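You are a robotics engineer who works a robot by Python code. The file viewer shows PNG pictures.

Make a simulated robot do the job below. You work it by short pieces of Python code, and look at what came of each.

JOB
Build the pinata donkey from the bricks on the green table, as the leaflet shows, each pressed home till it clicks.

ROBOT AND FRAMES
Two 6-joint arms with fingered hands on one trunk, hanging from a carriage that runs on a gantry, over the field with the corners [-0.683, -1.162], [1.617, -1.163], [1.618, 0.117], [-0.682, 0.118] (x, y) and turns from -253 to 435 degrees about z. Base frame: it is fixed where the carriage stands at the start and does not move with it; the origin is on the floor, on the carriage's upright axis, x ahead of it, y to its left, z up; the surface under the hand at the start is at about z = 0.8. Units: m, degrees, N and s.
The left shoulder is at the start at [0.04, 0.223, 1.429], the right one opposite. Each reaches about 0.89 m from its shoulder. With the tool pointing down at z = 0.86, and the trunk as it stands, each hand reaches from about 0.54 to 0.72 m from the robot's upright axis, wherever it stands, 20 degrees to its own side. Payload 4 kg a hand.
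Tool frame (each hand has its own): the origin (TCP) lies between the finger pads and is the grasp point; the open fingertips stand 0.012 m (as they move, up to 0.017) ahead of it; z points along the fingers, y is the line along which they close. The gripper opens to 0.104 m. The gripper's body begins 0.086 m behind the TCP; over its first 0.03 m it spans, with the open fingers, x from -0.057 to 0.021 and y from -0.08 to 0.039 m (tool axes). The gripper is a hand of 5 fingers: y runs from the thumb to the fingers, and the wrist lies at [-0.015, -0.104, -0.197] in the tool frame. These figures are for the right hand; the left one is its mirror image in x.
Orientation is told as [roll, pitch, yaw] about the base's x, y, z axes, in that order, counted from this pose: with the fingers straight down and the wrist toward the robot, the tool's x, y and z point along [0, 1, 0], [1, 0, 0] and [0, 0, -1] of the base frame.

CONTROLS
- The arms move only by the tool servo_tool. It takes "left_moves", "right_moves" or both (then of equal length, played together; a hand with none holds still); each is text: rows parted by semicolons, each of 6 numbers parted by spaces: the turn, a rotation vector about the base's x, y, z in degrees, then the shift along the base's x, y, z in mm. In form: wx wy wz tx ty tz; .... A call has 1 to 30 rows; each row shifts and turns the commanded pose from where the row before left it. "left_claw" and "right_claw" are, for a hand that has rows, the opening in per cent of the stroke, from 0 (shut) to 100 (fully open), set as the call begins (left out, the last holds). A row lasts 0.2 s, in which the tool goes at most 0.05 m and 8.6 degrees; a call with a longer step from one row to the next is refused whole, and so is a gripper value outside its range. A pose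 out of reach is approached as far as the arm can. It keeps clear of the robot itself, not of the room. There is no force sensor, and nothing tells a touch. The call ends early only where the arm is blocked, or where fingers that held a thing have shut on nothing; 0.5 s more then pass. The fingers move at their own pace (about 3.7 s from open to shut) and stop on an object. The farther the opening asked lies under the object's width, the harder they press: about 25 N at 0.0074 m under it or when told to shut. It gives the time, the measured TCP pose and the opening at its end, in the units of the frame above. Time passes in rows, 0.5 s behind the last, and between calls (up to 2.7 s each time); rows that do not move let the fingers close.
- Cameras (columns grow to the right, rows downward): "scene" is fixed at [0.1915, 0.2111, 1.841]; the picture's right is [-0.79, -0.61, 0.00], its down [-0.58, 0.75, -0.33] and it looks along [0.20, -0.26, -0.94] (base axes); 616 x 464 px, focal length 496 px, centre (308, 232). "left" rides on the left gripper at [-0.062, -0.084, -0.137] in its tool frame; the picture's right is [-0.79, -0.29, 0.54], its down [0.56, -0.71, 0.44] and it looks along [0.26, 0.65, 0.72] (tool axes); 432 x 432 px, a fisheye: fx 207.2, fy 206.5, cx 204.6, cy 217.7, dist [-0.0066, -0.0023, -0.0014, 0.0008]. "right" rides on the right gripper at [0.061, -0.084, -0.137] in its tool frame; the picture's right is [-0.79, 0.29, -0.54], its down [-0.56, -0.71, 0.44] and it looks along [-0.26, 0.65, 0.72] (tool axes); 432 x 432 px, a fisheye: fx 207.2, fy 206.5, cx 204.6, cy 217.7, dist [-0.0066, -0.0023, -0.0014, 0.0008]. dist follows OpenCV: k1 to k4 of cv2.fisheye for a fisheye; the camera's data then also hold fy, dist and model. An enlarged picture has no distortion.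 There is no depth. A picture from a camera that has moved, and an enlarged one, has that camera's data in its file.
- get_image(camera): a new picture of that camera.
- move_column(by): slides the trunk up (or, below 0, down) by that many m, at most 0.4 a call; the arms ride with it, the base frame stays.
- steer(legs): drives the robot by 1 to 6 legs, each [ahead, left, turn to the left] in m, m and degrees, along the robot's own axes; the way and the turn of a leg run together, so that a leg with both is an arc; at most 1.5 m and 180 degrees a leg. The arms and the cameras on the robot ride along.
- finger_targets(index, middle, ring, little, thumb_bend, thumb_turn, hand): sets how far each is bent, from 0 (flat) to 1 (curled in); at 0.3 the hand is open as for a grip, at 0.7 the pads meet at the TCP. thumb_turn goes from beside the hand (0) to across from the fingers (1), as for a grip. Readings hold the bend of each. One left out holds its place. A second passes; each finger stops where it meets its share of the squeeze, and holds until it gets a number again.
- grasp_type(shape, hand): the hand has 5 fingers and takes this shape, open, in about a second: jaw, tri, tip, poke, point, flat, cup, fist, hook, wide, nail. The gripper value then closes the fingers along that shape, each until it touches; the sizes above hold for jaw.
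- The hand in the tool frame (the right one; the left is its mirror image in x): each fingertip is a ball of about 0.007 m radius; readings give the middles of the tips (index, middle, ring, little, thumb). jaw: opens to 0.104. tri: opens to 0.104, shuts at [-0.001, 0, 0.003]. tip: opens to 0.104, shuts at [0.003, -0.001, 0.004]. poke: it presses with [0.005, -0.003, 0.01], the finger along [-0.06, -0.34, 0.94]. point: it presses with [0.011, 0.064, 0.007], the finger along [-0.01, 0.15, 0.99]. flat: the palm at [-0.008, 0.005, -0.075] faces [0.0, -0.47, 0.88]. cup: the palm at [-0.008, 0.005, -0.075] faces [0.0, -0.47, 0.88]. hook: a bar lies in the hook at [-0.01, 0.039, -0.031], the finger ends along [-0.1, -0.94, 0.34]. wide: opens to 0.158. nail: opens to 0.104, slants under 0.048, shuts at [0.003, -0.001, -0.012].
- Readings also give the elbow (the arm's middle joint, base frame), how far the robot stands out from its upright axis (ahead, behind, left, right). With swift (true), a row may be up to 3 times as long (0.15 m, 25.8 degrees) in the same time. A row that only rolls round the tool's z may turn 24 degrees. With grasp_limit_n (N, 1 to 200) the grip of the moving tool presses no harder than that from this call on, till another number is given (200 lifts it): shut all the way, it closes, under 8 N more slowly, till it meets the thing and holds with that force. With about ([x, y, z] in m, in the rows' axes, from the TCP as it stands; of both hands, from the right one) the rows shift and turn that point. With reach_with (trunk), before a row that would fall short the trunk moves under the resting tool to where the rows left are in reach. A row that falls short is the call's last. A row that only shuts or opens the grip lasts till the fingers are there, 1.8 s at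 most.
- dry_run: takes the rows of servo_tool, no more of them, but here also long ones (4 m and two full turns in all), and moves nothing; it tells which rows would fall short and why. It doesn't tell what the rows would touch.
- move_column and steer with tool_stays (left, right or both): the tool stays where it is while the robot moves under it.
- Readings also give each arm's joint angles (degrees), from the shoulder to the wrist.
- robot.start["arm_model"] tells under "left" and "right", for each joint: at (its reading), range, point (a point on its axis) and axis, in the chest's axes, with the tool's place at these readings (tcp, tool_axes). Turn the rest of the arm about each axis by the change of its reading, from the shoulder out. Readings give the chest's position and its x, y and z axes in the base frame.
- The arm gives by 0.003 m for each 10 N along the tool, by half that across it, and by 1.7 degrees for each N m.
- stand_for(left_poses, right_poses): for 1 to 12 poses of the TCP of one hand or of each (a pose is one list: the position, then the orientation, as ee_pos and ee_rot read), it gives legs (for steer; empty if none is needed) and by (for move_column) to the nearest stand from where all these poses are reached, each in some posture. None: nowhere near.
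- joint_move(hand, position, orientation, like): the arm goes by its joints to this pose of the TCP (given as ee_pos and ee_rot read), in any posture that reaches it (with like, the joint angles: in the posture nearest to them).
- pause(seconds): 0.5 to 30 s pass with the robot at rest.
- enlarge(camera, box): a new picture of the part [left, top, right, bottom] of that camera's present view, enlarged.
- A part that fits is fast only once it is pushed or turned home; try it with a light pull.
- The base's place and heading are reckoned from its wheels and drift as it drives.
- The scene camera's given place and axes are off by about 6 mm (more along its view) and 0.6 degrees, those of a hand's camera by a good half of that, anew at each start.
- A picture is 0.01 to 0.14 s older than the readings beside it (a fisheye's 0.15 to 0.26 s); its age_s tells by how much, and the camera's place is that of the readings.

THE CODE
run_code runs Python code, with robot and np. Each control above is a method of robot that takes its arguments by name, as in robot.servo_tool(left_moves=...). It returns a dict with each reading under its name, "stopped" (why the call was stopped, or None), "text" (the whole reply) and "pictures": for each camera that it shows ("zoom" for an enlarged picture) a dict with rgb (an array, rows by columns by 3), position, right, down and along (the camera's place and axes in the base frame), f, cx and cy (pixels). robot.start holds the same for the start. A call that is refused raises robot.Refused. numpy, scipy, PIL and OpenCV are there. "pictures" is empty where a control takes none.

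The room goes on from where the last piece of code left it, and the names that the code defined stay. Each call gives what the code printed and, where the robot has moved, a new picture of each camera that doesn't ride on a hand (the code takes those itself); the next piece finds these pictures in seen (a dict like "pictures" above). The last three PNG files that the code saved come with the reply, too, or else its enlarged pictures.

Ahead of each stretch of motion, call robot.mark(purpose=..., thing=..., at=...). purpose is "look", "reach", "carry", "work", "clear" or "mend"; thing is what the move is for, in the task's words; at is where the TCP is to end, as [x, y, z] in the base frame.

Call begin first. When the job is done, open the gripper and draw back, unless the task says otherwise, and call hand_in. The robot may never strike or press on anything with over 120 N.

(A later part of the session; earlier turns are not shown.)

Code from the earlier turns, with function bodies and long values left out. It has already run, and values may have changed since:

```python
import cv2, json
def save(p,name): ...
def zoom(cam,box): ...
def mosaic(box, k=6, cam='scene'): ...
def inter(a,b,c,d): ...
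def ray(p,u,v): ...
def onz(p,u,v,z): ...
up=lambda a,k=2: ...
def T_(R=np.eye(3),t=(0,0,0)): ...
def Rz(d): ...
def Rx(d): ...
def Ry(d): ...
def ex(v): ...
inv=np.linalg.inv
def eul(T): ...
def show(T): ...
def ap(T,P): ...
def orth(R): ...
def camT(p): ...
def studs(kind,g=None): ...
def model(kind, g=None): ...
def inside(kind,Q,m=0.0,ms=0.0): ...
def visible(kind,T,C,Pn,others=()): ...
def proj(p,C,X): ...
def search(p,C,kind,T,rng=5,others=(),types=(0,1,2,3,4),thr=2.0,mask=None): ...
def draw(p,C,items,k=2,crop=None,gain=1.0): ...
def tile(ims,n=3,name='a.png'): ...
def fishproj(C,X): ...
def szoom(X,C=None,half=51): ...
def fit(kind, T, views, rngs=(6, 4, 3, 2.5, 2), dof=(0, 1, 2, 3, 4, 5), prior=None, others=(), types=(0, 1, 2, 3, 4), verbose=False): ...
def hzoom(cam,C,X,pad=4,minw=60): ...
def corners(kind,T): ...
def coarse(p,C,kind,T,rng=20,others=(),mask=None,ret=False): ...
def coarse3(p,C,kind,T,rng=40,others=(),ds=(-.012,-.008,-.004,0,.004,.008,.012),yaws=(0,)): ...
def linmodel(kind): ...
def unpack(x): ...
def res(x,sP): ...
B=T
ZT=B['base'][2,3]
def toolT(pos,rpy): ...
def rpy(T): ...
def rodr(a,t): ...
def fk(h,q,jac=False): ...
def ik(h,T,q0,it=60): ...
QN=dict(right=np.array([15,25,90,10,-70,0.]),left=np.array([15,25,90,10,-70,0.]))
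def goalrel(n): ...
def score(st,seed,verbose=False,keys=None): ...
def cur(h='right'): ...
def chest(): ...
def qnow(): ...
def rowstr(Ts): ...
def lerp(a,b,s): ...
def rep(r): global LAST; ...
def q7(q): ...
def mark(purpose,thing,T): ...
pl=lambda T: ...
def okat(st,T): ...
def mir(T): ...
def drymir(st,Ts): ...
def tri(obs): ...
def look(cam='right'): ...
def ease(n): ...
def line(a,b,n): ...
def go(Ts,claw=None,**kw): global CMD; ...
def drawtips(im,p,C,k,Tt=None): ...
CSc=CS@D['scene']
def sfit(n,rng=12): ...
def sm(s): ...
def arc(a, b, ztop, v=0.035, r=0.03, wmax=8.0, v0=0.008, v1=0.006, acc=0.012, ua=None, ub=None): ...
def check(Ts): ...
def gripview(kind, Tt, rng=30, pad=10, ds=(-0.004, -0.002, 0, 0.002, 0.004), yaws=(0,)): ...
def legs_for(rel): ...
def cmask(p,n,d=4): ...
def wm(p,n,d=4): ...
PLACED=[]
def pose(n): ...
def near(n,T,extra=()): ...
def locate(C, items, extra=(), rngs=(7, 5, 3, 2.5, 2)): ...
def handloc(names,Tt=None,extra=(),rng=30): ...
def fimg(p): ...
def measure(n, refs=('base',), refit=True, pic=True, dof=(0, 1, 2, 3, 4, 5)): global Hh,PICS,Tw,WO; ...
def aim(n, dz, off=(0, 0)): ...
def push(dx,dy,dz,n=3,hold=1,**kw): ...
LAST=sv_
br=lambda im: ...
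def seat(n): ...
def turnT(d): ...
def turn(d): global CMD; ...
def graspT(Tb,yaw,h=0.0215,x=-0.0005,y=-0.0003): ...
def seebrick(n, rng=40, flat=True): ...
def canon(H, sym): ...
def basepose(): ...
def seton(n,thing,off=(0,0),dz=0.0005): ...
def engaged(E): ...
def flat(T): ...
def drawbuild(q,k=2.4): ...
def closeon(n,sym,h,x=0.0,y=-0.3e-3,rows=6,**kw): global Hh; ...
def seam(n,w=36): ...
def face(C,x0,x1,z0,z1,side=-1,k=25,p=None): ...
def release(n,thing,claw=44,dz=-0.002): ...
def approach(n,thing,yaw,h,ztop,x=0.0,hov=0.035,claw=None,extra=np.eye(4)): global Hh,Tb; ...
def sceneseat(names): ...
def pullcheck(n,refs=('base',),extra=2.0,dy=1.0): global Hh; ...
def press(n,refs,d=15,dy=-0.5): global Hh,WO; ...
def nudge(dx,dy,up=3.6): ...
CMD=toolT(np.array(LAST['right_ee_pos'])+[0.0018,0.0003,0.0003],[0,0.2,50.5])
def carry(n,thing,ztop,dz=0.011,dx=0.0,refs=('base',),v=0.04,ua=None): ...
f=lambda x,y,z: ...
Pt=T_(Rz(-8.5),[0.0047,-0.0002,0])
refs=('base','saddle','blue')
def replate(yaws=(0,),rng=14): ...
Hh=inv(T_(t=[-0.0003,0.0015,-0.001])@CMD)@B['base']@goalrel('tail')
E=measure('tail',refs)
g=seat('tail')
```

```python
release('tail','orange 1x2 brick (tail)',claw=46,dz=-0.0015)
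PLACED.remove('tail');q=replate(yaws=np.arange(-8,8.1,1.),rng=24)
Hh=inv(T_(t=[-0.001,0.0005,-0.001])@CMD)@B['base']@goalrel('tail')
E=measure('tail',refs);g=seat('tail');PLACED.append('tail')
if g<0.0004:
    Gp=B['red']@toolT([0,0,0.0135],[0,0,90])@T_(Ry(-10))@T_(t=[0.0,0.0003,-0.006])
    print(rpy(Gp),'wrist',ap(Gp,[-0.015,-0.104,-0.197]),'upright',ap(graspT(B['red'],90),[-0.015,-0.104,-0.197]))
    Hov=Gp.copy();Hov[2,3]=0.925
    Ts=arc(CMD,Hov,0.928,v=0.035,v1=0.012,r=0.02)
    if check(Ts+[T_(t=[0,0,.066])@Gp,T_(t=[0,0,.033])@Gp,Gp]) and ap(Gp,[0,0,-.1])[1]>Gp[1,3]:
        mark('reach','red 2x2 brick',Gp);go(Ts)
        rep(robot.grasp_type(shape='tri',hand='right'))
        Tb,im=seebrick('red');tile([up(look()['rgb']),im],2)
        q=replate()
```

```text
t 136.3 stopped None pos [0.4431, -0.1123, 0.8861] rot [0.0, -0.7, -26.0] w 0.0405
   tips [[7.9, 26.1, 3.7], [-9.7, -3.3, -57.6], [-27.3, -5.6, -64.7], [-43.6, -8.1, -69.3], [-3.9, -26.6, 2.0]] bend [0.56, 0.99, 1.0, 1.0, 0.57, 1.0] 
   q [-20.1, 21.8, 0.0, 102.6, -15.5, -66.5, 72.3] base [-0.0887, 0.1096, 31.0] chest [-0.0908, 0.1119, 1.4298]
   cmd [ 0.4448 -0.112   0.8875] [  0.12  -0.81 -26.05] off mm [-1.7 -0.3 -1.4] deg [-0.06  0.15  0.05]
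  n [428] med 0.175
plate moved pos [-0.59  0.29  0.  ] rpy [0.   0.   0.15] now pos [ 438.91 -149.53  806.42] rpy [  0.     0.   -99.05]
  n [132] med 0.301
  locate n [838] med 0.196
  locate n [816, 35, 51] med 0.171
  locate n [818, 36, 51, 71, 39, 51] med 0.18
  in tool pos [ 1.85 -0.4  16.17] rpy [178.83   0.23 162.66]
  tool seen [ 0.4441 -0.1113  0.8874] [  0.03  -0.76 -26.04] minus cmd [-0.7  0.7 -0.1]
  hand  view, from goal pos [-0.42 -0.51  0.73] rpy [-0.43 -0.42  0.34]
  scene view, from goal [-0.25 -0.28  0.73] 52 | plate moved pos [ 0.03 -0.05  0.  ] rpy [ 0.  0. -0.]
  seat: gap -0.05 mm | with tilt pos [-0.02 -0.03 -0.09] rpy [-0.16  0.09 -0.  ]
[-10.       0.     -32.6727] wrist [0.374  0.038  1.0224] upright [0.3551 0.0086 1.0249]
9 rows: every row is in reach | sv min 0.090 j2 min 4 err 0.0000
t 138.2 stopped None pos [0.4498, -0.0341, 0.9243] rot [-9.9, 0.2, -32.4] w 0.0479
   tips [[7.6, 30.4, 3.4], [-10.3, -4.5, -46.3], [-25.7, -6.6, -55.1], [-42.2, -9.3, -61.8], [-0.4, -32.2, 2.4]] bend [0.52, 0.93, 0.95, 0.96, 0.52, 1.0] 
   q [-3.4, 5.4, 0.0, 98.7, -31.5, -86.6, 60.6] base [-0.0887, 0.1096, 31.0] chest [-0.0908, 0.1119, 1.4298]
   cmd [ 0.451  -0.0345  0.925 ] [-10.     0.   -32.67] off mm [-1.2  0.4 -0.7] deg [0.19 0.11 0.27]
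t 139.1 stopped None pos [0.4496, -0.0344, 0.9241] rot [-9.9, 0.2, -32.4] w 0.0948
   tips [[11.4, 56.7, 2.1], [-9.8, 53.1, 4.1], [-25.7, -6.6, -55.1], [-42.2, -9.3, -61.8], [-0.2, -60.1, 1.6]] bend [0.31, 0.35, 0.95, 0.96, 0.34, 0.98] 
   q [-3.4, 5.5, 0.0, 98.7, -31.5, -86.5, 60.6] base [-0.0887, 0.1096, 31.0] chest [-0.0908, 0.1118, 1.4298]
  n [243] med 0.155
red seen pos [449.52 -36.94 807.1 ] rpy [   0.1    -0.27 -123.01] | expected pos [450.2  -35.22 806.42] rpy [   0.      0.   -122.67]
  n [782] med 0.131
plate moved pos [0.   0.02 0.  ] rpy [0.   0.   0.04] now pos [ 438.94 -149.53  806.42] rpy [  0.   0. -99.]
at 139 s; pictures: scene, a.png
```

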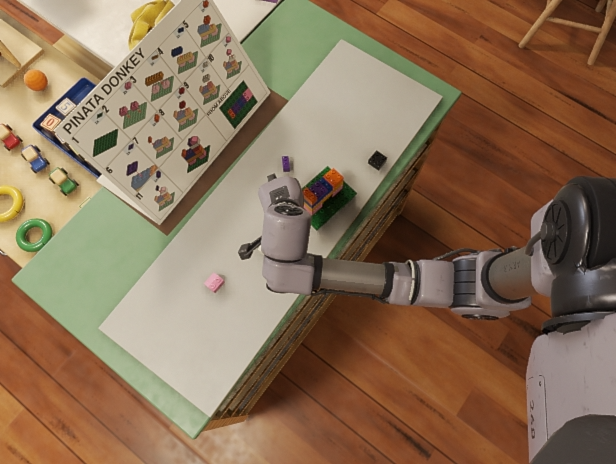

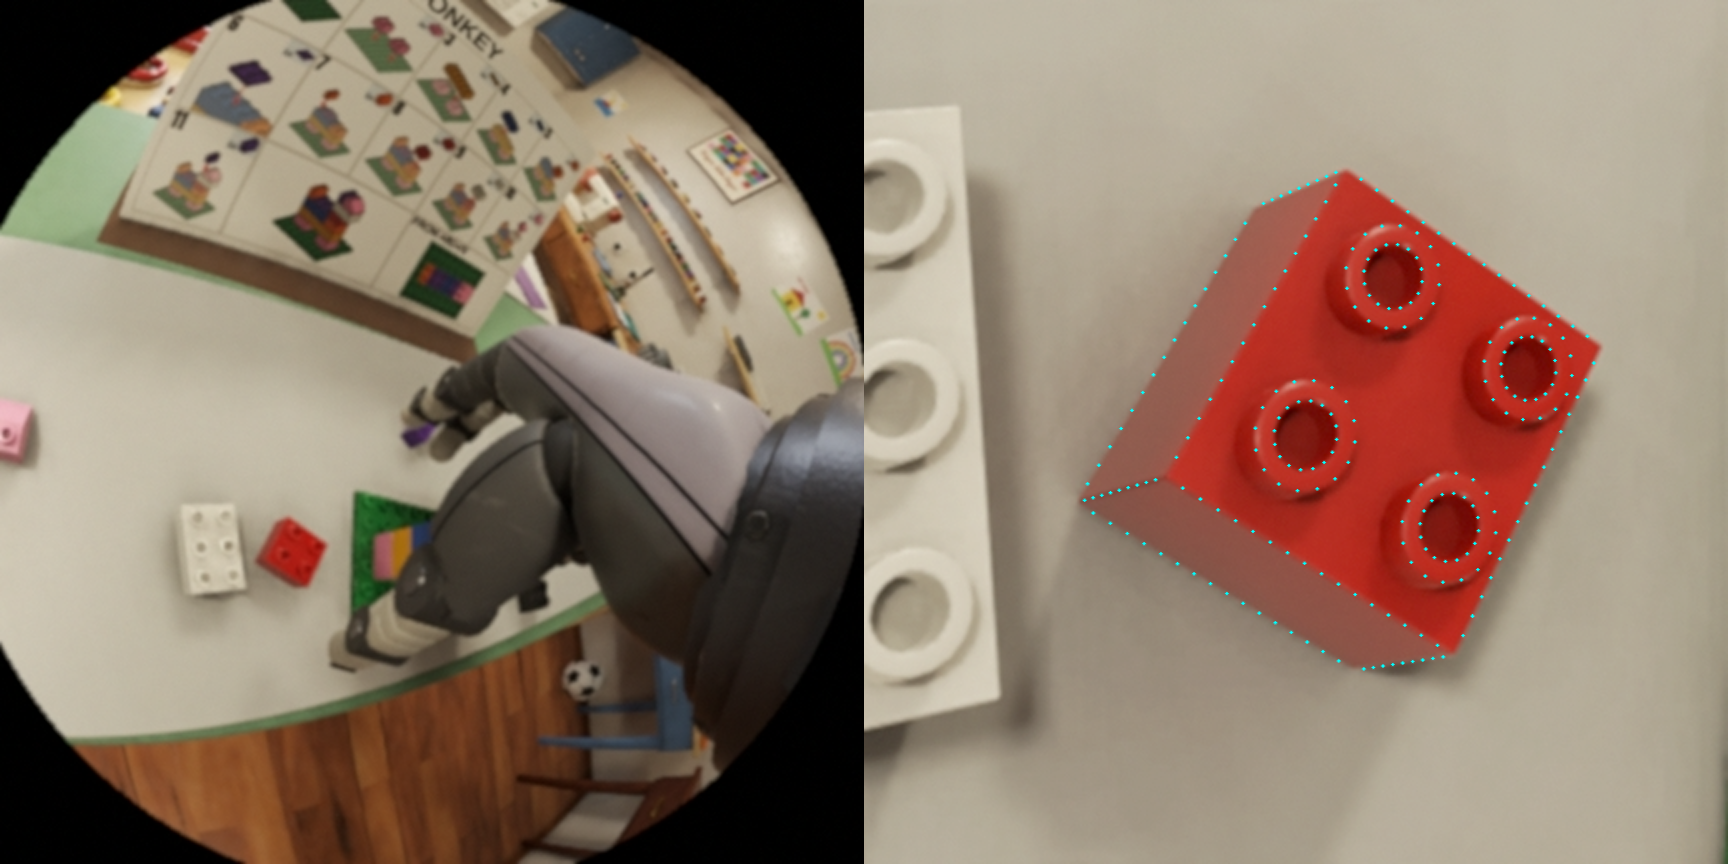

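```python
Tb=flat(Tb);Tb[2,3]=0.8066
Hd=inv(toolT([0,0,0.0132],[0,0,90])@T_(Ry(-10))@T_(t=[0.0003,0.0003,-0.006]))
Gp=Tb@inv(Hd)
go(line(CMD,Gp,9)+[Gp]*2,claw=43)
Hh,p,im=gripview('b22',Hd);print(show(Hd));tile([up(look()['rgb']),im],2)
q=replate()
```

```text
t 141.5 stopped None pos [0.4487, -0.0347, 0.8237] rot [-10.0, 0.3, -32.9] w 0.0447
   tips [[7.7, 29.1, 3.9], [-10.8, 29.5, 4.0], [-25.7, -6.6, -55.1], [-42.2, -9.3, -61.8], [0.3, -30.1, 2.6]] bend [0.53, 0.53, 0.95, 0.96, 0.53, 1.0] 
   q [-2.6, 4.3, 0.0, 78.9, -34.7, -71.0, 71.4] base [-0.0887, 0.1096, 31.0] chest [-0.0908, 0.1118, 1.4298]
   cmd [ 0.4505 -0.036   0.8257] [-10.     0.   -33.01] off mm [-1.8  1.3 -2. ] deg [0.16 0.25 0.11]
  n [188] med 0.172
in tool: pos [ 3.02  0.64 18.64] axis tilt [-9.83 -0.38] yaw 0.1
pos [ 1.99 -0.3  19.  ] rpy [180. -10. 180.]
  n [925] med 0.161
plate moved pos [-0.03  0.01  0.  ] rpy [ 0.    0.   -0.03] now pos [ 438.95 -149.51  806.42] rpy [  0.     0.   -99.03]
at 142 s; pictures: scene, a.png
```

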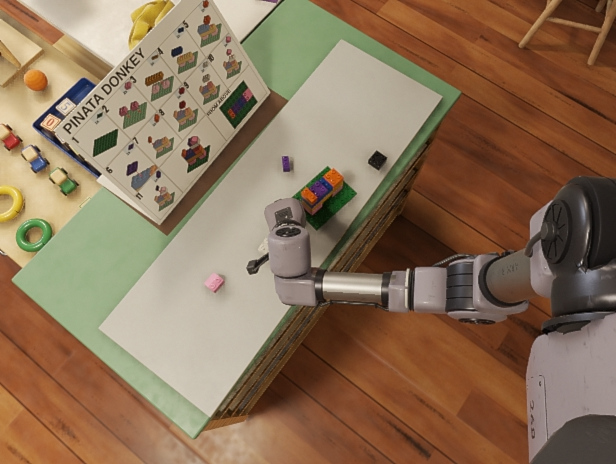

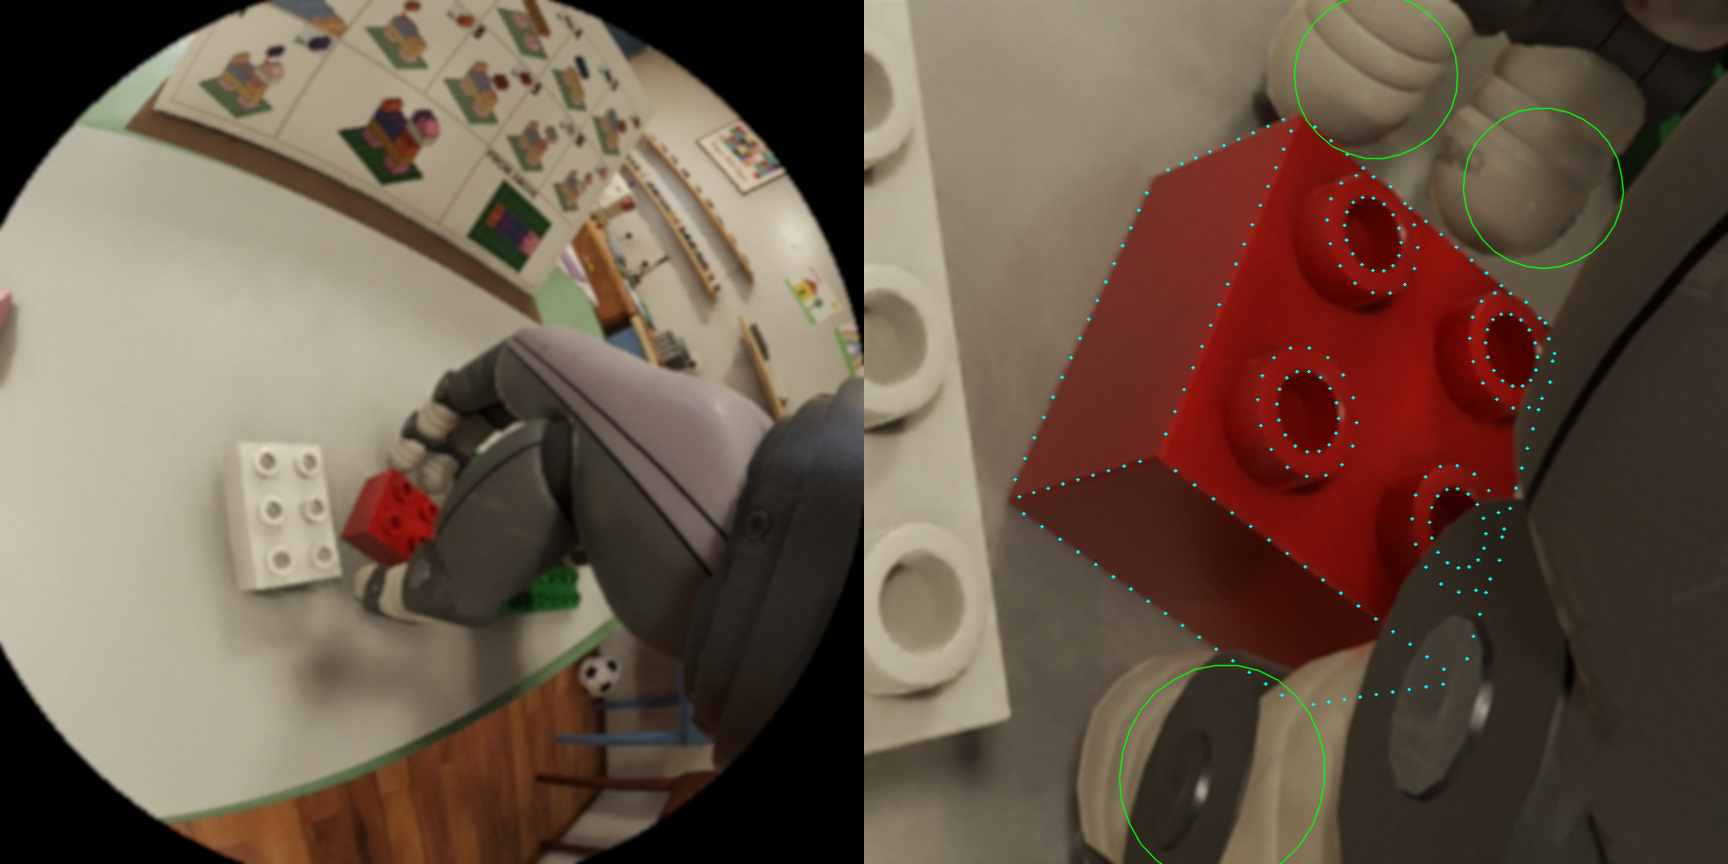

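```python
go([CMD],claw=0)
H0=Hh.copy();Hh,p,im=gripview('b22',Hh,yaws=(-4,-2,0,2,4));Hh=canon(Hh,90)
rest=dict(put_red=B['base']@goalrel('red')@inv(Hh),white=graspT(B['white'],-90),put_white=graspT(B['base']@goalrel('white'),90),slope=graspT(B['slope'],90),put_slope=graspT(B['base']@goalrel('slope'),90),ear=graspT(B['ear'],90)@inv(Pt),put_ear=graspT(B['base']@goalrel('ear'),90)@inv(Pt))
for k,T_i in rest.items():
    row=[]
    for d in (0,-5,-8,-11,-14):
        Ch=turnT(d)@chest();a=ik('right',inv(Ch)@T_i,QN['right']);b=ik('right',inv(Ch)@T_(t=[0,0,.04])@T_i,a[0]);row.append('%3d/%3d%s'%(a[3]*1000,b[3]*1000,'!' if max(a[1],b[1])>1e-3 else ' '))
    print('%10s'%k,np.round(rpy(T_i)),row)
tile([im])
```

```text
t 143.2 stopped None pos [0.4487, -0.0348, 0.8238] rot [-10.0, 0.3, -32.9] w 0.0241
   tips [[7.6, 19.2, 4.1], [-9.6, 19.0, 4.4], [-25.4, -6.7, -61.1], [-41.7, -9.6, -65.9], [-1.8, -20.3, 2.7]] bend [0.61, 0.61, 0.99, 0.99, 0.59, 1.0] 
   q [-2.6, 4.3, 0.0, 79.0, -34.7, -71.0, 71.4] base [-0.0887, 0.1096, 31.0] chest [-0.0908, 0.1118, 1.4298]
   cmd [ 0.4505 -0.036   0.8257] [-10.     0.   -33.01] off mm [-1.8  1.2 -1.9] deg [0.16 0.25 0.11]
  n [173] med 0.231
in tool: pos [ 2.73  0.14 18.13] axis tilt [-8.8   0.54] yaw -1.55
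   put_red [-9. -1. -8.] [' 83/ 62 ', ' 91/ 79 ', ' 92/ 86 ', ' 92/ 92 ', ' 92/ 94 ']
     white [ 0.  0. 96.] [' 84/ 90 ', ' 85/ 94 ', ' 83/ 95 ', ' 81/ 94 ', ' 76/ 91 ']
 put_white [ 0.  0. -9.] [' 58/ 14 ', ' 77/ 53 ', ' 86/ 66 ', ' 93/ 76 ', ' 94/ 84 ']
     slope [ 0.  0. 88.] [' 74/ 89 ', ' 64/ 83 ', ' 56/ 78 ', ' 44/ 70 ', ' 27/ 61 ']
 put_slope [ 0.  0. -9.] [' 38/  6!', ' 63/ 30 ', ' 75/ 51 ', ' 84/ 65 ', ' 90/ 74 ']
       ear [  0.   0. -55.] [' 93/100 ', ' 87/ 98 ', ' 82/ 95 ', ' 77/ 92 ', ' 70/ 87 ']
   put_ear [  0.   0. -18.] [' 57/ 15 ', ' 75/ 52 ', ' 83/ 65 ', ' 90/ 74 ', ' 94/ 82 ']
at 143 s; pictures: scene, a.png
```

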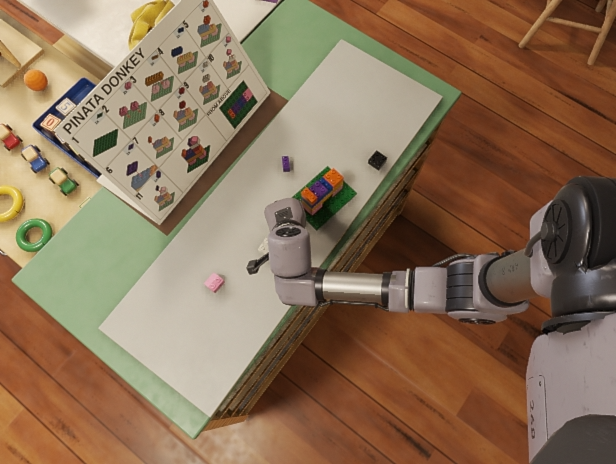

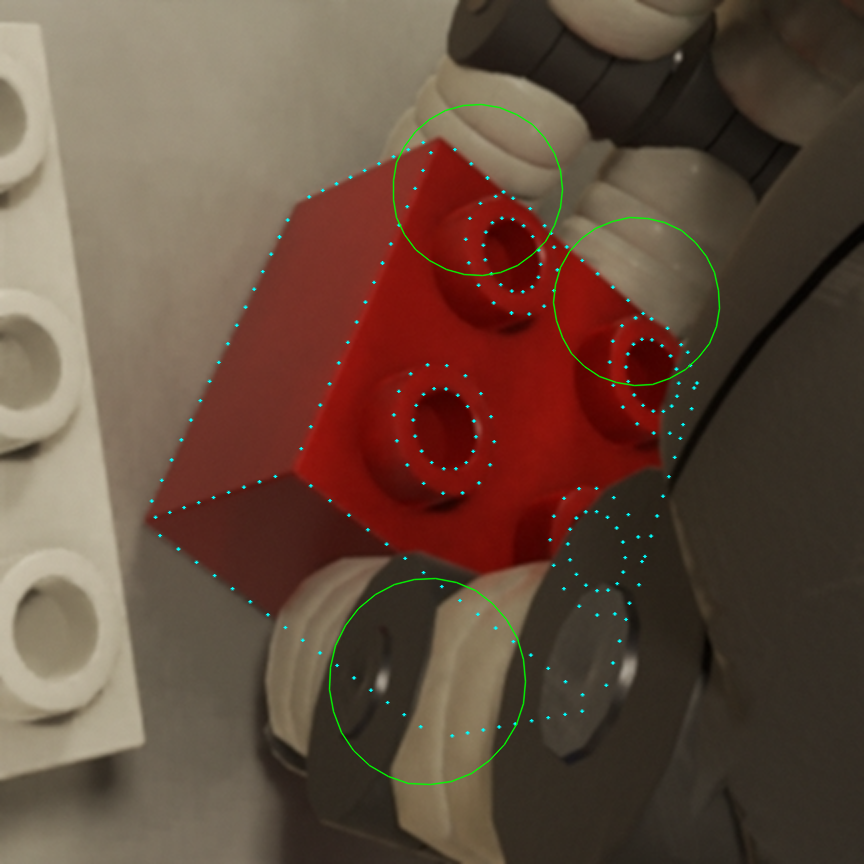

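```python
Tgt=B['base']@goalrel('red')@inv(Hh);Hov=T_(t=[0,-0.001,0.034])@Tgt;Pre=inv(turnT(-10))@Hov;print(Pre[:3,3],rpy(Pre))
Ts=arc(CMD,Pre,Pre[2,3],v=0.04,v1=0.02,r=0.018)
refs=('base','saddle','tail')
if check(Ts):
    mark('carry','red 2x2 brick',Tgt);r=go(Ts)
    if r['stopped'] is None:
        turn(-10)
        E=measure('red',refs)
        if np.abs(E[:2,3]).max()<0.005:
            a=aim('red',0.008);go(line(CMD,a,3)+[a]*3);E=measure('red',refs)
```

```text
[ 0.4767 -0.0865  0.9229] [-8.8354 -0.538   2.4993]
8 rows: every row is in reach | sv min 0.092 j2 min 5 err 0.0000
t 145.3 stopped None pos [0.4746, -0.0872, 0.9213] rot [-9.2, -0.5, 2.8] w 0.0234
   tips [[7.6, 19.2, 4.1], [-9.6, 19.0, 4.4], [-26.4, -5.0, -66.0], [-43.3, -7.6, -70.0], [-0.8, -20.8, 3.3]] bend [0.61, 0.61, 1.0, 1.0, 0.59, 1.0] 
   q [-16.5, 25.2, 0.0, 106.4, -6.4, -63.7, 40.2] base [-0.0887, 0.1096, 31.0] chest [-0.0909, 0.112, 1.4298]
   cmd [ 0.4767 -0.0865  0.9229] [-8.84 -0.54  2.5 ] off mm [-2.1 -0.7 -1.6] deg [-0.37  0.02  0.3 ]
t 146.6 stopped None pos [0.433, -0.1817, 0.9221] rot [-9.0, -0.5, -7.4] w 0.0234
   tips [[7.6, 19.2, 4.1], [-9.6, 19.0, 4.4], [-26.4, -5.0, -66.0], [-43.3, -7.6, -70.0], [-0.8, -20.8, 3.3]] bend [0.61, 0.61, 1.0, 1.0, 0.59, 1.0] 
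   q [-16.4, 25.2, 0.0, 106.4, -6.5, -63.8, 40.3] base [-0.0894, 0.1105, 21.2] chest [-0.0908, 0.1119, 1.4298]
   cmd [ 0.4347 -0.1803  0.9229] [-8.8354 -0.538  -7.3007] off [-1.7 -1.4 -0.8]
  n [157] med 0.167
  locate n [859] med 0.252
  locate n [797, 178, 136] med 0.24
  locate n [797, 177, 136, 0, 0, 0] med 0.243
  in tool pos [ 2.7   0.29 18.67] rpy [ 179.83   -9.8  -178.82]
  tool seen [ 0.4334 -0.1815  0.9228] [-8.86 -0.5  -7.55] minus cmd [-1.3 -1.2 -0.1]
  hand  view, from goal pos [ 0.67  0.04 33.37] rpy [0.51 0.95 0.33]
  scene view, from goal [-0.42  0.07 33.37] 100 | plate moved pos [0.02 0.01 0.  ] rpy [ 0.    0.   -0.01]
t 147.8 stopped None pos [0.4329, -0.1799, 0.8964] rot [-9.9, -0.1, -7.3] w 0.0234
   tips [[7.6, 19.2, 4.1], [-9.6, 19.0, 4.4], [-26.4, -5.0, -66.0], [-43.3, -7.6, -70.0], [-0.8, -20.8, 3.3]] bend [0.61, 0.61, 1.0, 1.0, 0.59, 1.0] 
   q [-15.1, 22.2, 0.0, 101.2, -9.3, -60.4, 39.2] base [-0.0894, 0.1105, 21.2] chest [-0.0908, 0.1119, 1.4298]
   cmd [ 0.435  -0.1793  0.8975] [-9.77 -0.01 -7.63] off mm [-2.1 -0.6 -1.1] deg [-0.14 -0.07  0.33]
  n [159] med 0.186
  locate n [858] med 0.251
  locate n [811, 171, 138] med 0.255
  locate n [811, 171, 135, 9, 21, 0] med 0.252
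  in tool pos [ 2.78  0.01 18.32] rpy [ 179.71   -9.64 -178.73]
  tool seen [ 0.4343 -0.18    0.8973] [-9.89 -0.25 -7.49] minus cmd [-0.7 -0.7 -0.2]
  hand  view, from goal pos [-0.73  0.35  8.2 ] rpy [ 0.18 -0.24  0.29]
  scene view, from goal [-0.88  0.33  8.2 ] 91 | plate moved pos [ 0.01 -0.02  0.  ] rpy [ 0.    0.   -0.02]
at 148 s; pictures: scene, a.png
```

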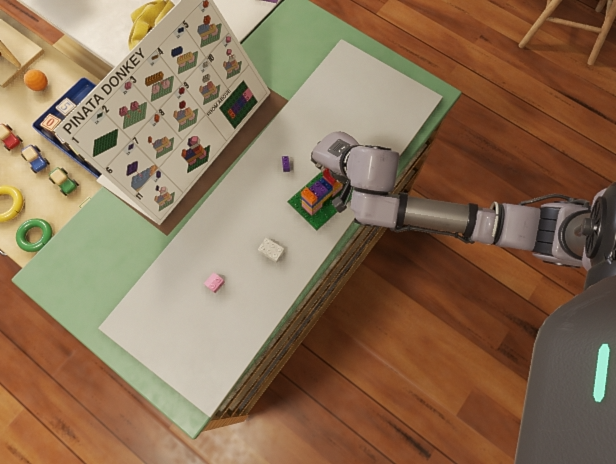

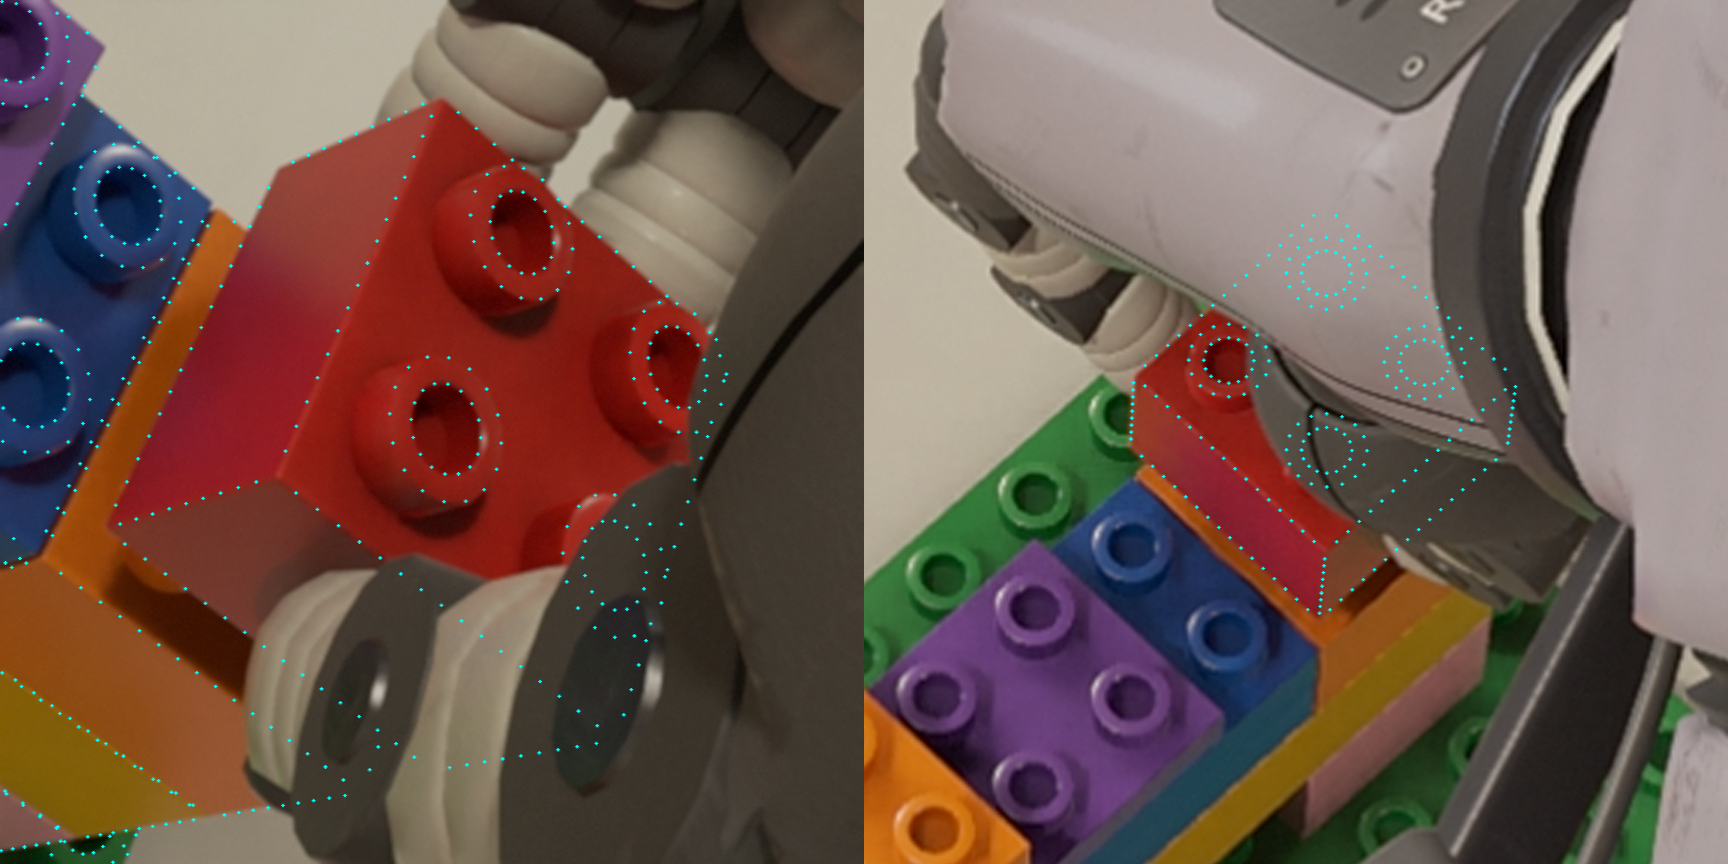

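```python
def seton(n,thing,off=(0,0),dz=0.0008):
    a=[aim(n,z,off) for z in (0.0072,0.006,0.0045,0.003,dz)]
    mark('work',thing,aim(n,0,off));go(a+[a[-1]])
refs=('base','saddle','blue')
seton('red','red 2x2 brick',off=(0.0001,-0.0002))
E=measure('red',refs)
if engaged(E): g=press('red',refs,14)
```

```text
t 149.1 stopped None pos [0.4322, -0.1822, 0.891] rot [-9.7, 0.1, -7.9] w 0.0238
   tips [[6.7, 18.8, 3.1], [-9.6, 19.0, 4.4], [-26.4, -5.0, -66.0], [-43.2, -6.8, -69.3], [-0.8, -20.8, 3.3]] bend [0.61, 0.61, 1.0, 1.0, 0.59, 1.0] 
   q [-14.9, 22.1, 0.0, 100.2, -9.2, -59.8, 39.6] base [-0.0894, 0.1105, 21.2] chest [-0.0908, 0.1117, 1.4299]
   cmd [ 0.4344 -0.1801  0.8901] [-9.53  0.16 -7.91] off mm [-2.2 -2.1  0.9] deg [-0.17 -0.04  0.01]
  n [163] med 0.209
  locate n [857] med 0.243
  locate n [802, 171, 157] med 0.224
  locate n [802, 169, 156, 10, 25, 66] med 0.224
  in tool pos [ 2.64 -0.16 18.06] rpy [ 179.63   -9.37 -178.74]
  tool seen [ 0.434  -0.1807  0.8922] [-9.54  0.06 -7.78] minus cmd [-0.3 -0.6  2.1]
  hand  view, from goal pos [-0.05 -0.16  3.44] rpy [-0.22 -0.16  0.02]
  scene view, from goal [-0.05 -0.03  3.44] 88 | plate moved pos [ 0.26 -0.23  0.  ] rpy [ 0.   0.  -0.2]
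t 150.6 stopped None pos [0.4339, -0.1827, 0.8855] rot [-9.8, -0.2, -7.8] w 0.0264
   tips [[7.5, 16.7, 2.4], [-10.2, 17.0, 2.4], [-27.8, -3.6, -66.2], [-43.2, -6.8, -69.3], [-0.7, -22.4, 3.4]] bend [0.64, 0.64, 1.0, 1.0, 0.57, 1.0] 
   q [-14.5, 21.4, 0.0, 98.7, -10.0, -58.5, 39.6] base [-0.0895, 0.1105, 21.2] chest [-0.0906, 0.1112, 1.4299]
   cmd [ 0.4339 -0.18    0.8761] [-9.53  0.16 -7.91] off mm [ 0.  -2.7  9.4] deg [-0.31 -0.32  0.11]
  n [144] med 0.209
  locate n [856] med 0.247
  locate n [818, 166, 150] med 0.24
  locate n [822, 165, 161, 9, 36, 70] med 0.251
  in tool pos [ 2.6  -2.13 15.14] rpy [ 179.66  -10.4  -178.92]
  tool seen [ 0.4359 -0.1809  0.8861] [-9.64 -0.33 -7.71] minus cmd [ 2.1 -0.9 10. ]
  hand  view, from goal pos [-0.52 -0.08  0.16] rpy [0.17 0.77 0.27]
  scene view, from goal [-0.63  0.07  0.16] 80 | plate moved pos [ 0.2  -0.13  0.  ] rpy [ 0.   0.  -0.2]
  seat: gap -0.02 mm | with tilt pos [0.04 0.01 0.04] rpy [ 0.04 -0.21 -0.  ]
at 151 s; pictures: scene, a.png
```

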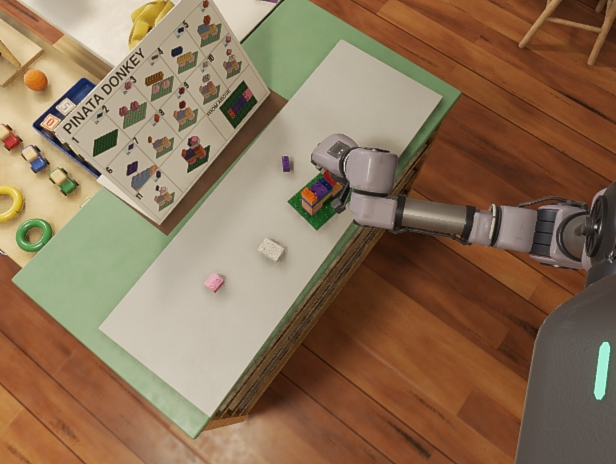

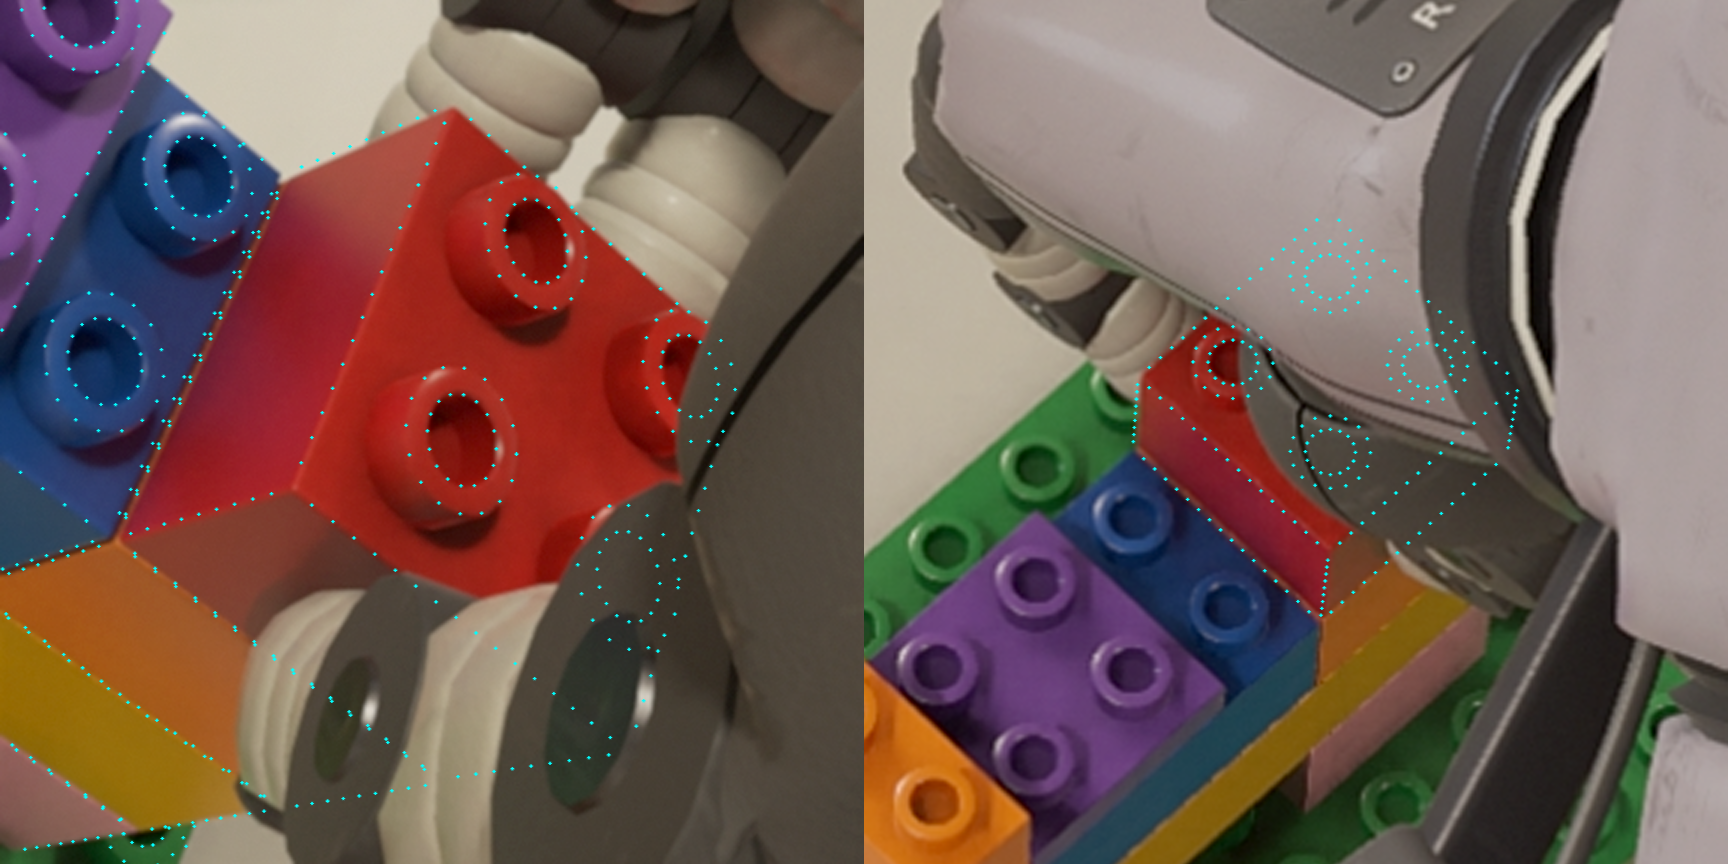

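```python
Hh=T_(t=[0,0.0008,0.0015])@Hh
g=pullcheck('red',refs,extra=2.3,dy=1.5)
if g<0.0005 and LAST['stopped'] is None:
    release('red','red 2x2 brick',claw=44,dz=-0.0015)
    T3,k_,_=sfit('white');print(k_,(T3-B['white'])[:3,3])
    approach('white','white 2x3 brick',-90,0.020,0.93,x=-0.008)
```

```text
t 151.7 stopped None pos [0.4337, -0.1832, 0.888] rot [-9.6, 0.1, -8.0] w 0.0243
   tips [[6.7, 18.1, 3.2], [-10.4, 18.1, 2.5], [-27.8, -3.6, -66.2], [-43.2, -6.8, -69.3], [-0.1, -22.6, 3.0]] bend [0.62, 0.62, 1.0, 1.0, 0.58, 1.0] 
   q [-14.6, 21.9, 0.0, 99.4, -9.3, -59.2, 39.6] base [-0.0894, 0.1105, 21.2] chest [-0.0908, 0.1119, 1.4297]
   cmd [ 0.4353 -0.1803  0.8884] [-9.53  0.16 -7.91] off mm [-1.6 -2.9 -0.4] deg [-0.08 -0.05 -0.09]
  n [151] med 0.202
  locate n [856] med 0.248
  locate n [800, 166, 143] med 0.231
  locate n [800, 167, 160, 10, 30, 69] med 0.258
  in tool pos [ 3.2  -1.28 16.79] rpy [ 179.73  -10.24 -178.77]
  tool seen [ 0.435  -0.1811  0.8879] [-9.48 -0.27 -7.5 ] minus cmd [-0.3 -0.9 -0.5]
  hand  view, from goal pos [-0.51 -0.11  0.28] rpy [0.21 0.77 0.32]
  scene view, from goal [-0.63  0.79  0.28] 79 | plate moved pos [ 0.   -0.19  0.  ] rpy [ 0.    0.   -0.45]
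  seat: gap 0.05 mm | with tilt pos [0.   0.02 0.07] rpy [ 0.12 -0.02 -0.  ]
   plate lifted by about 0.5 mm
t 152.8 stopped None pos [0.4352, -0.1806, 0.8874] rot [-9.6, 0.1, -8.0] w 0.0411
   tips [[7.4, 28.3, 3.5], [-10.2, 26.8, 4.2], [-26.8, -6.4, -62.7], [-42.6, -8.4, -68.7], [-0.1, -31.2, 3.2]] bend [0.54, 0.55, 1.0, 1.0, 0.57, 1.0] 
   q [-14.6, 21.8, 0.0, 99.0, -9.4, -59.0, 39.6] base [-0.0894, 0.1105, 21.2] chest [-0.0908, 0.1119, 1.4298]
   cmd [ 0.4353 -0.1803  0.8869] [-9.53  0.16 -7.91] off mm [-0.1 -0.3  0.5] deg [-0.08 -0.05 -0.09]
337 [-0. -0.  0.]
19 rows: every row is in reach | sv min 0.084 j2 min 14 err 0.0000
t 156.6 stopped None pos [0.4408, 0.0155, 0.8593] rot [-0.2, -0.1, 95.4] w 0.0463
   tips [[8.0, 29.7, 2.9], [-9.7, 30.4, 3.9], [-26.3, -6.6, -55.5], [-43.1, -10.7, -61.7], [-0.1, -31.2, 3.2]] bend [0.52, 0.53, 0.95, 0.96, 0.51, 1.0] 
   q [11.9, 15.4, 0.0, 80.0, 51.1, -83.7, -78.1] base [-0.0894, 0.1105, 21.2] chest [-0.0909, 0.1119, 1.4298]
   cmd [0.4436 0.0174 0.8614] [ 0.    0.   95.52] off mm [-2.8 -1.9 -2.1] deg [ 0.12 -0.19 -0.12]
  n [425] med 0.152
plate moved pos [-0.08 -0.42  0.  ] rpy [ 0.    0.   -0.51] now pos [ 438.55 -149.36  806.42] rpy [  0.     0.   -99.55]
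  n [269] med 0.228
white seen pos [448.51  18.34 804.23] rpy [  -0.01   -0.32 -174.23] | expected pos [451.62  17.83 806.42] rpy [   0.      0.   -174.48]
t 157.9 stopped None pos [0.4389, 0.017, 0.8238] rot [-0.3, 0.0, 95.4] w 0.0463
   tips [[8.0, 29.7, 2.9], [-9.7, 30.4, 3.9], [-26.3, -6.6, -55.5], [-43.1, -10.7, -61.7], [-0.1, -31.2, 3.2]] bend [0.52, 0.53, 0.95, 0.96, 0.51, 1.0] 
   q [13.1, 13.8, 0.0, 72.1, 50.2, -79.3, -83.3] base [-0.0894, 0.1105, 21.2] chest [-0.0908, 0.1119, 1.4298]
   cmd [0.4405 0.0178 0.8242] [ 0.    0.   95.77] off mm [-1.6 -0.8 -0.4] deg [ 0.03 -0.3  -0.37]
  n [183] med 0.228
in tool: pos [-8.85 -0.48 18.02] axis tilt [-0.46 -0.17] yaw 0.18
at 158 s; pictures: scene, a.png
```

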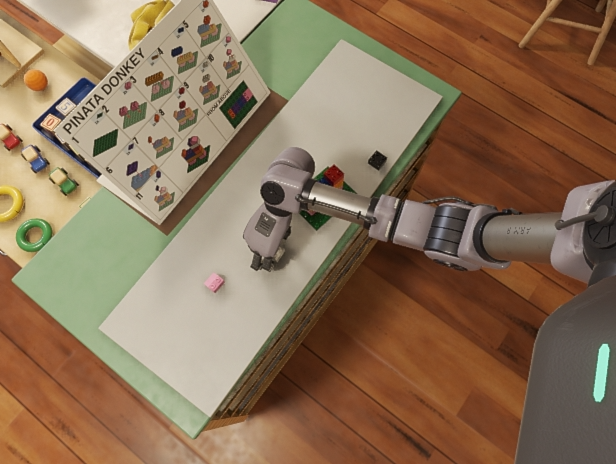

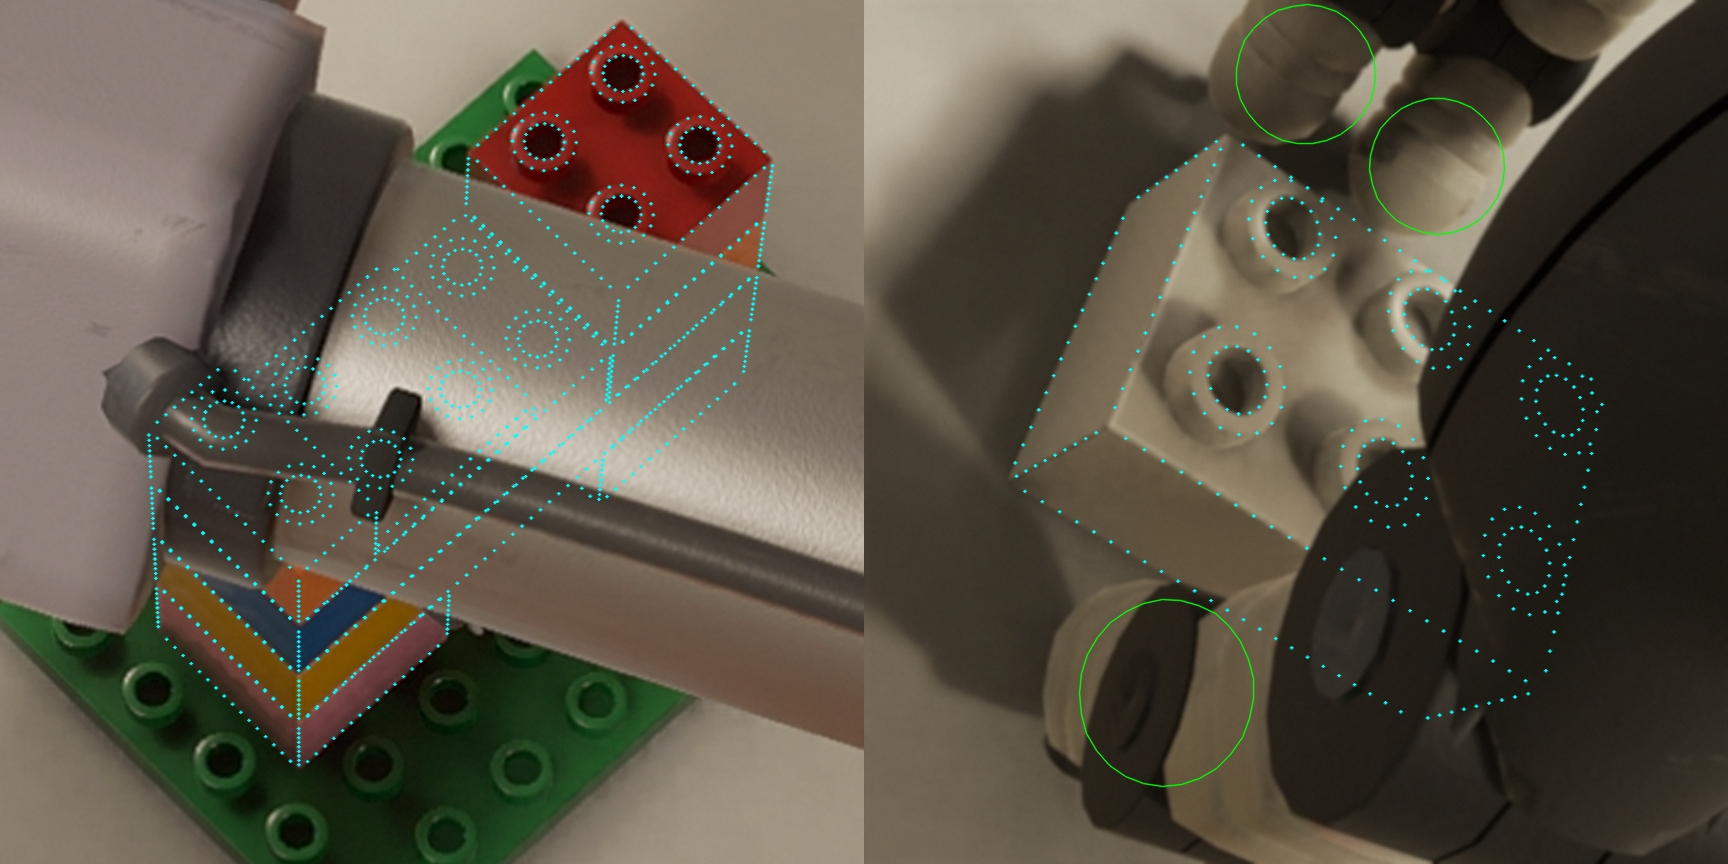

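```python
_cm=cmask
def cmask(p,n,d=4):
    if n!='white': return _cm(p,n,d)
    h=cv2.cvtColor(cv2.GaussianBlur(p['rgb'],(0,0),1),cv2.COLOR_RGB2HSV).astype(int)
    m=cv2.morphologyEx(((h[...,1]<110)&(h[...,2]>68)).astype(np.uint8),cv2.MORPH_OPEN,np.ones((3,3),np.uint8))
    return cv2.dilate(m,cv2.getStructuringElement(cv2.MORPH_ELLIPSE,(2*d+1,2*d+1)))>0
OFF=np.array([-0.0008,-0.0008,-0.0002])
refs=('base','saddle','tail','red')
if closeon('white',180,0.0185,x=-0.0085):
    E=carry('white','white 2x3 brick',0.942,dz=0.011,refs=refs)
```

```text
t 159.6 stopped None pos [0.4388, 0.0167, 0.824] rot [-0.3, 0.0, 95.3] w 0.0228
   tips [[7.0, 17.8, 4.4], [-10.3, 19.2, 2.6], [-25.9, -6.6, -60.1], [-42.3, -10.1, -66.4], [-1.1, -21.7, 3.0]] bend [0.62, 0.61, 0.98, 0.99, 0.58, 1.0] 
   q [13.1, 13.8, 0.0, 72.2, 50.2, -79.4, -83.2] base [-0.0894, 0.1105, 21.2] chest [-0.0908, 0.1118, 1.4298]
   cmd [0.4405 0.0178 0.8242] [ 0.    0.   95.77] off mm [-1.7 -1.1 -0.2] deg [ 0.03 -0.3  -0.47]
  n [162] med 0.202
in tool: pos [-9.52 -0.67 17.72] axis tilt [0.26 0.74] yaw 2.28
22 rows: every row is in reach | sv min 0.080 j2 min 14 err 0.0000
t 164.2 stopped None pos [0.4336, -0.1813, 0.9177] rot [0.1, -0.4, -12.0] w 0.0205
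   tips [[7.0, 17.8, 4.4], [-9.6, 17.3, 2.8], [-27.2, -4.2, -65.6], [-43.2, -7.1, -71.4], [-1.1, -21.7, 3.0]] bend [0.62, 0.62, 1.0, 1.0, 0.58, 1.0] 
   q [-19.0, 29.3, 0.0, 106.6, -0.3, -58.9, 50.1] base [-0.0894, 0.1105, 21.2] chest [-0.0908, 0.1119, 1.4298]
   cmd [ 0.4351 -0.1789  0.9187] [  0.26  -0.74 -11.83] off mm [-1.5 -2.4 -1. ] deg [-0.09  0.37 -0.17]
  n [158] med 0.217
  locate n [819] med 0.208
  locate n [799, 185, 129, 58] med 0.245
  locate n [800, 185, 129, 59, 24, 0, 0, 44] med 0.249
  in tool pos [-9.31 -1.55 17.53] rpy [179.07   2.15 179.29]
  tool seen [ 0.4346 -0.1797  0.9188] [  0.12  -0.53 -11.91] minus cmd [-0.5 -0.8  0.1]
  hand  view, from goal pos [-0.23 -0.66 11.49] rpy [-0.4  -2.04 -1.67]
  scene view, from goal [-0.47 -0.45 11.49] 208 | plate moved pos [-0.03  0.02  0.  ] rpy [ 0.    0.   -0.02]
at 164 s; pictures: scene, a.png
```

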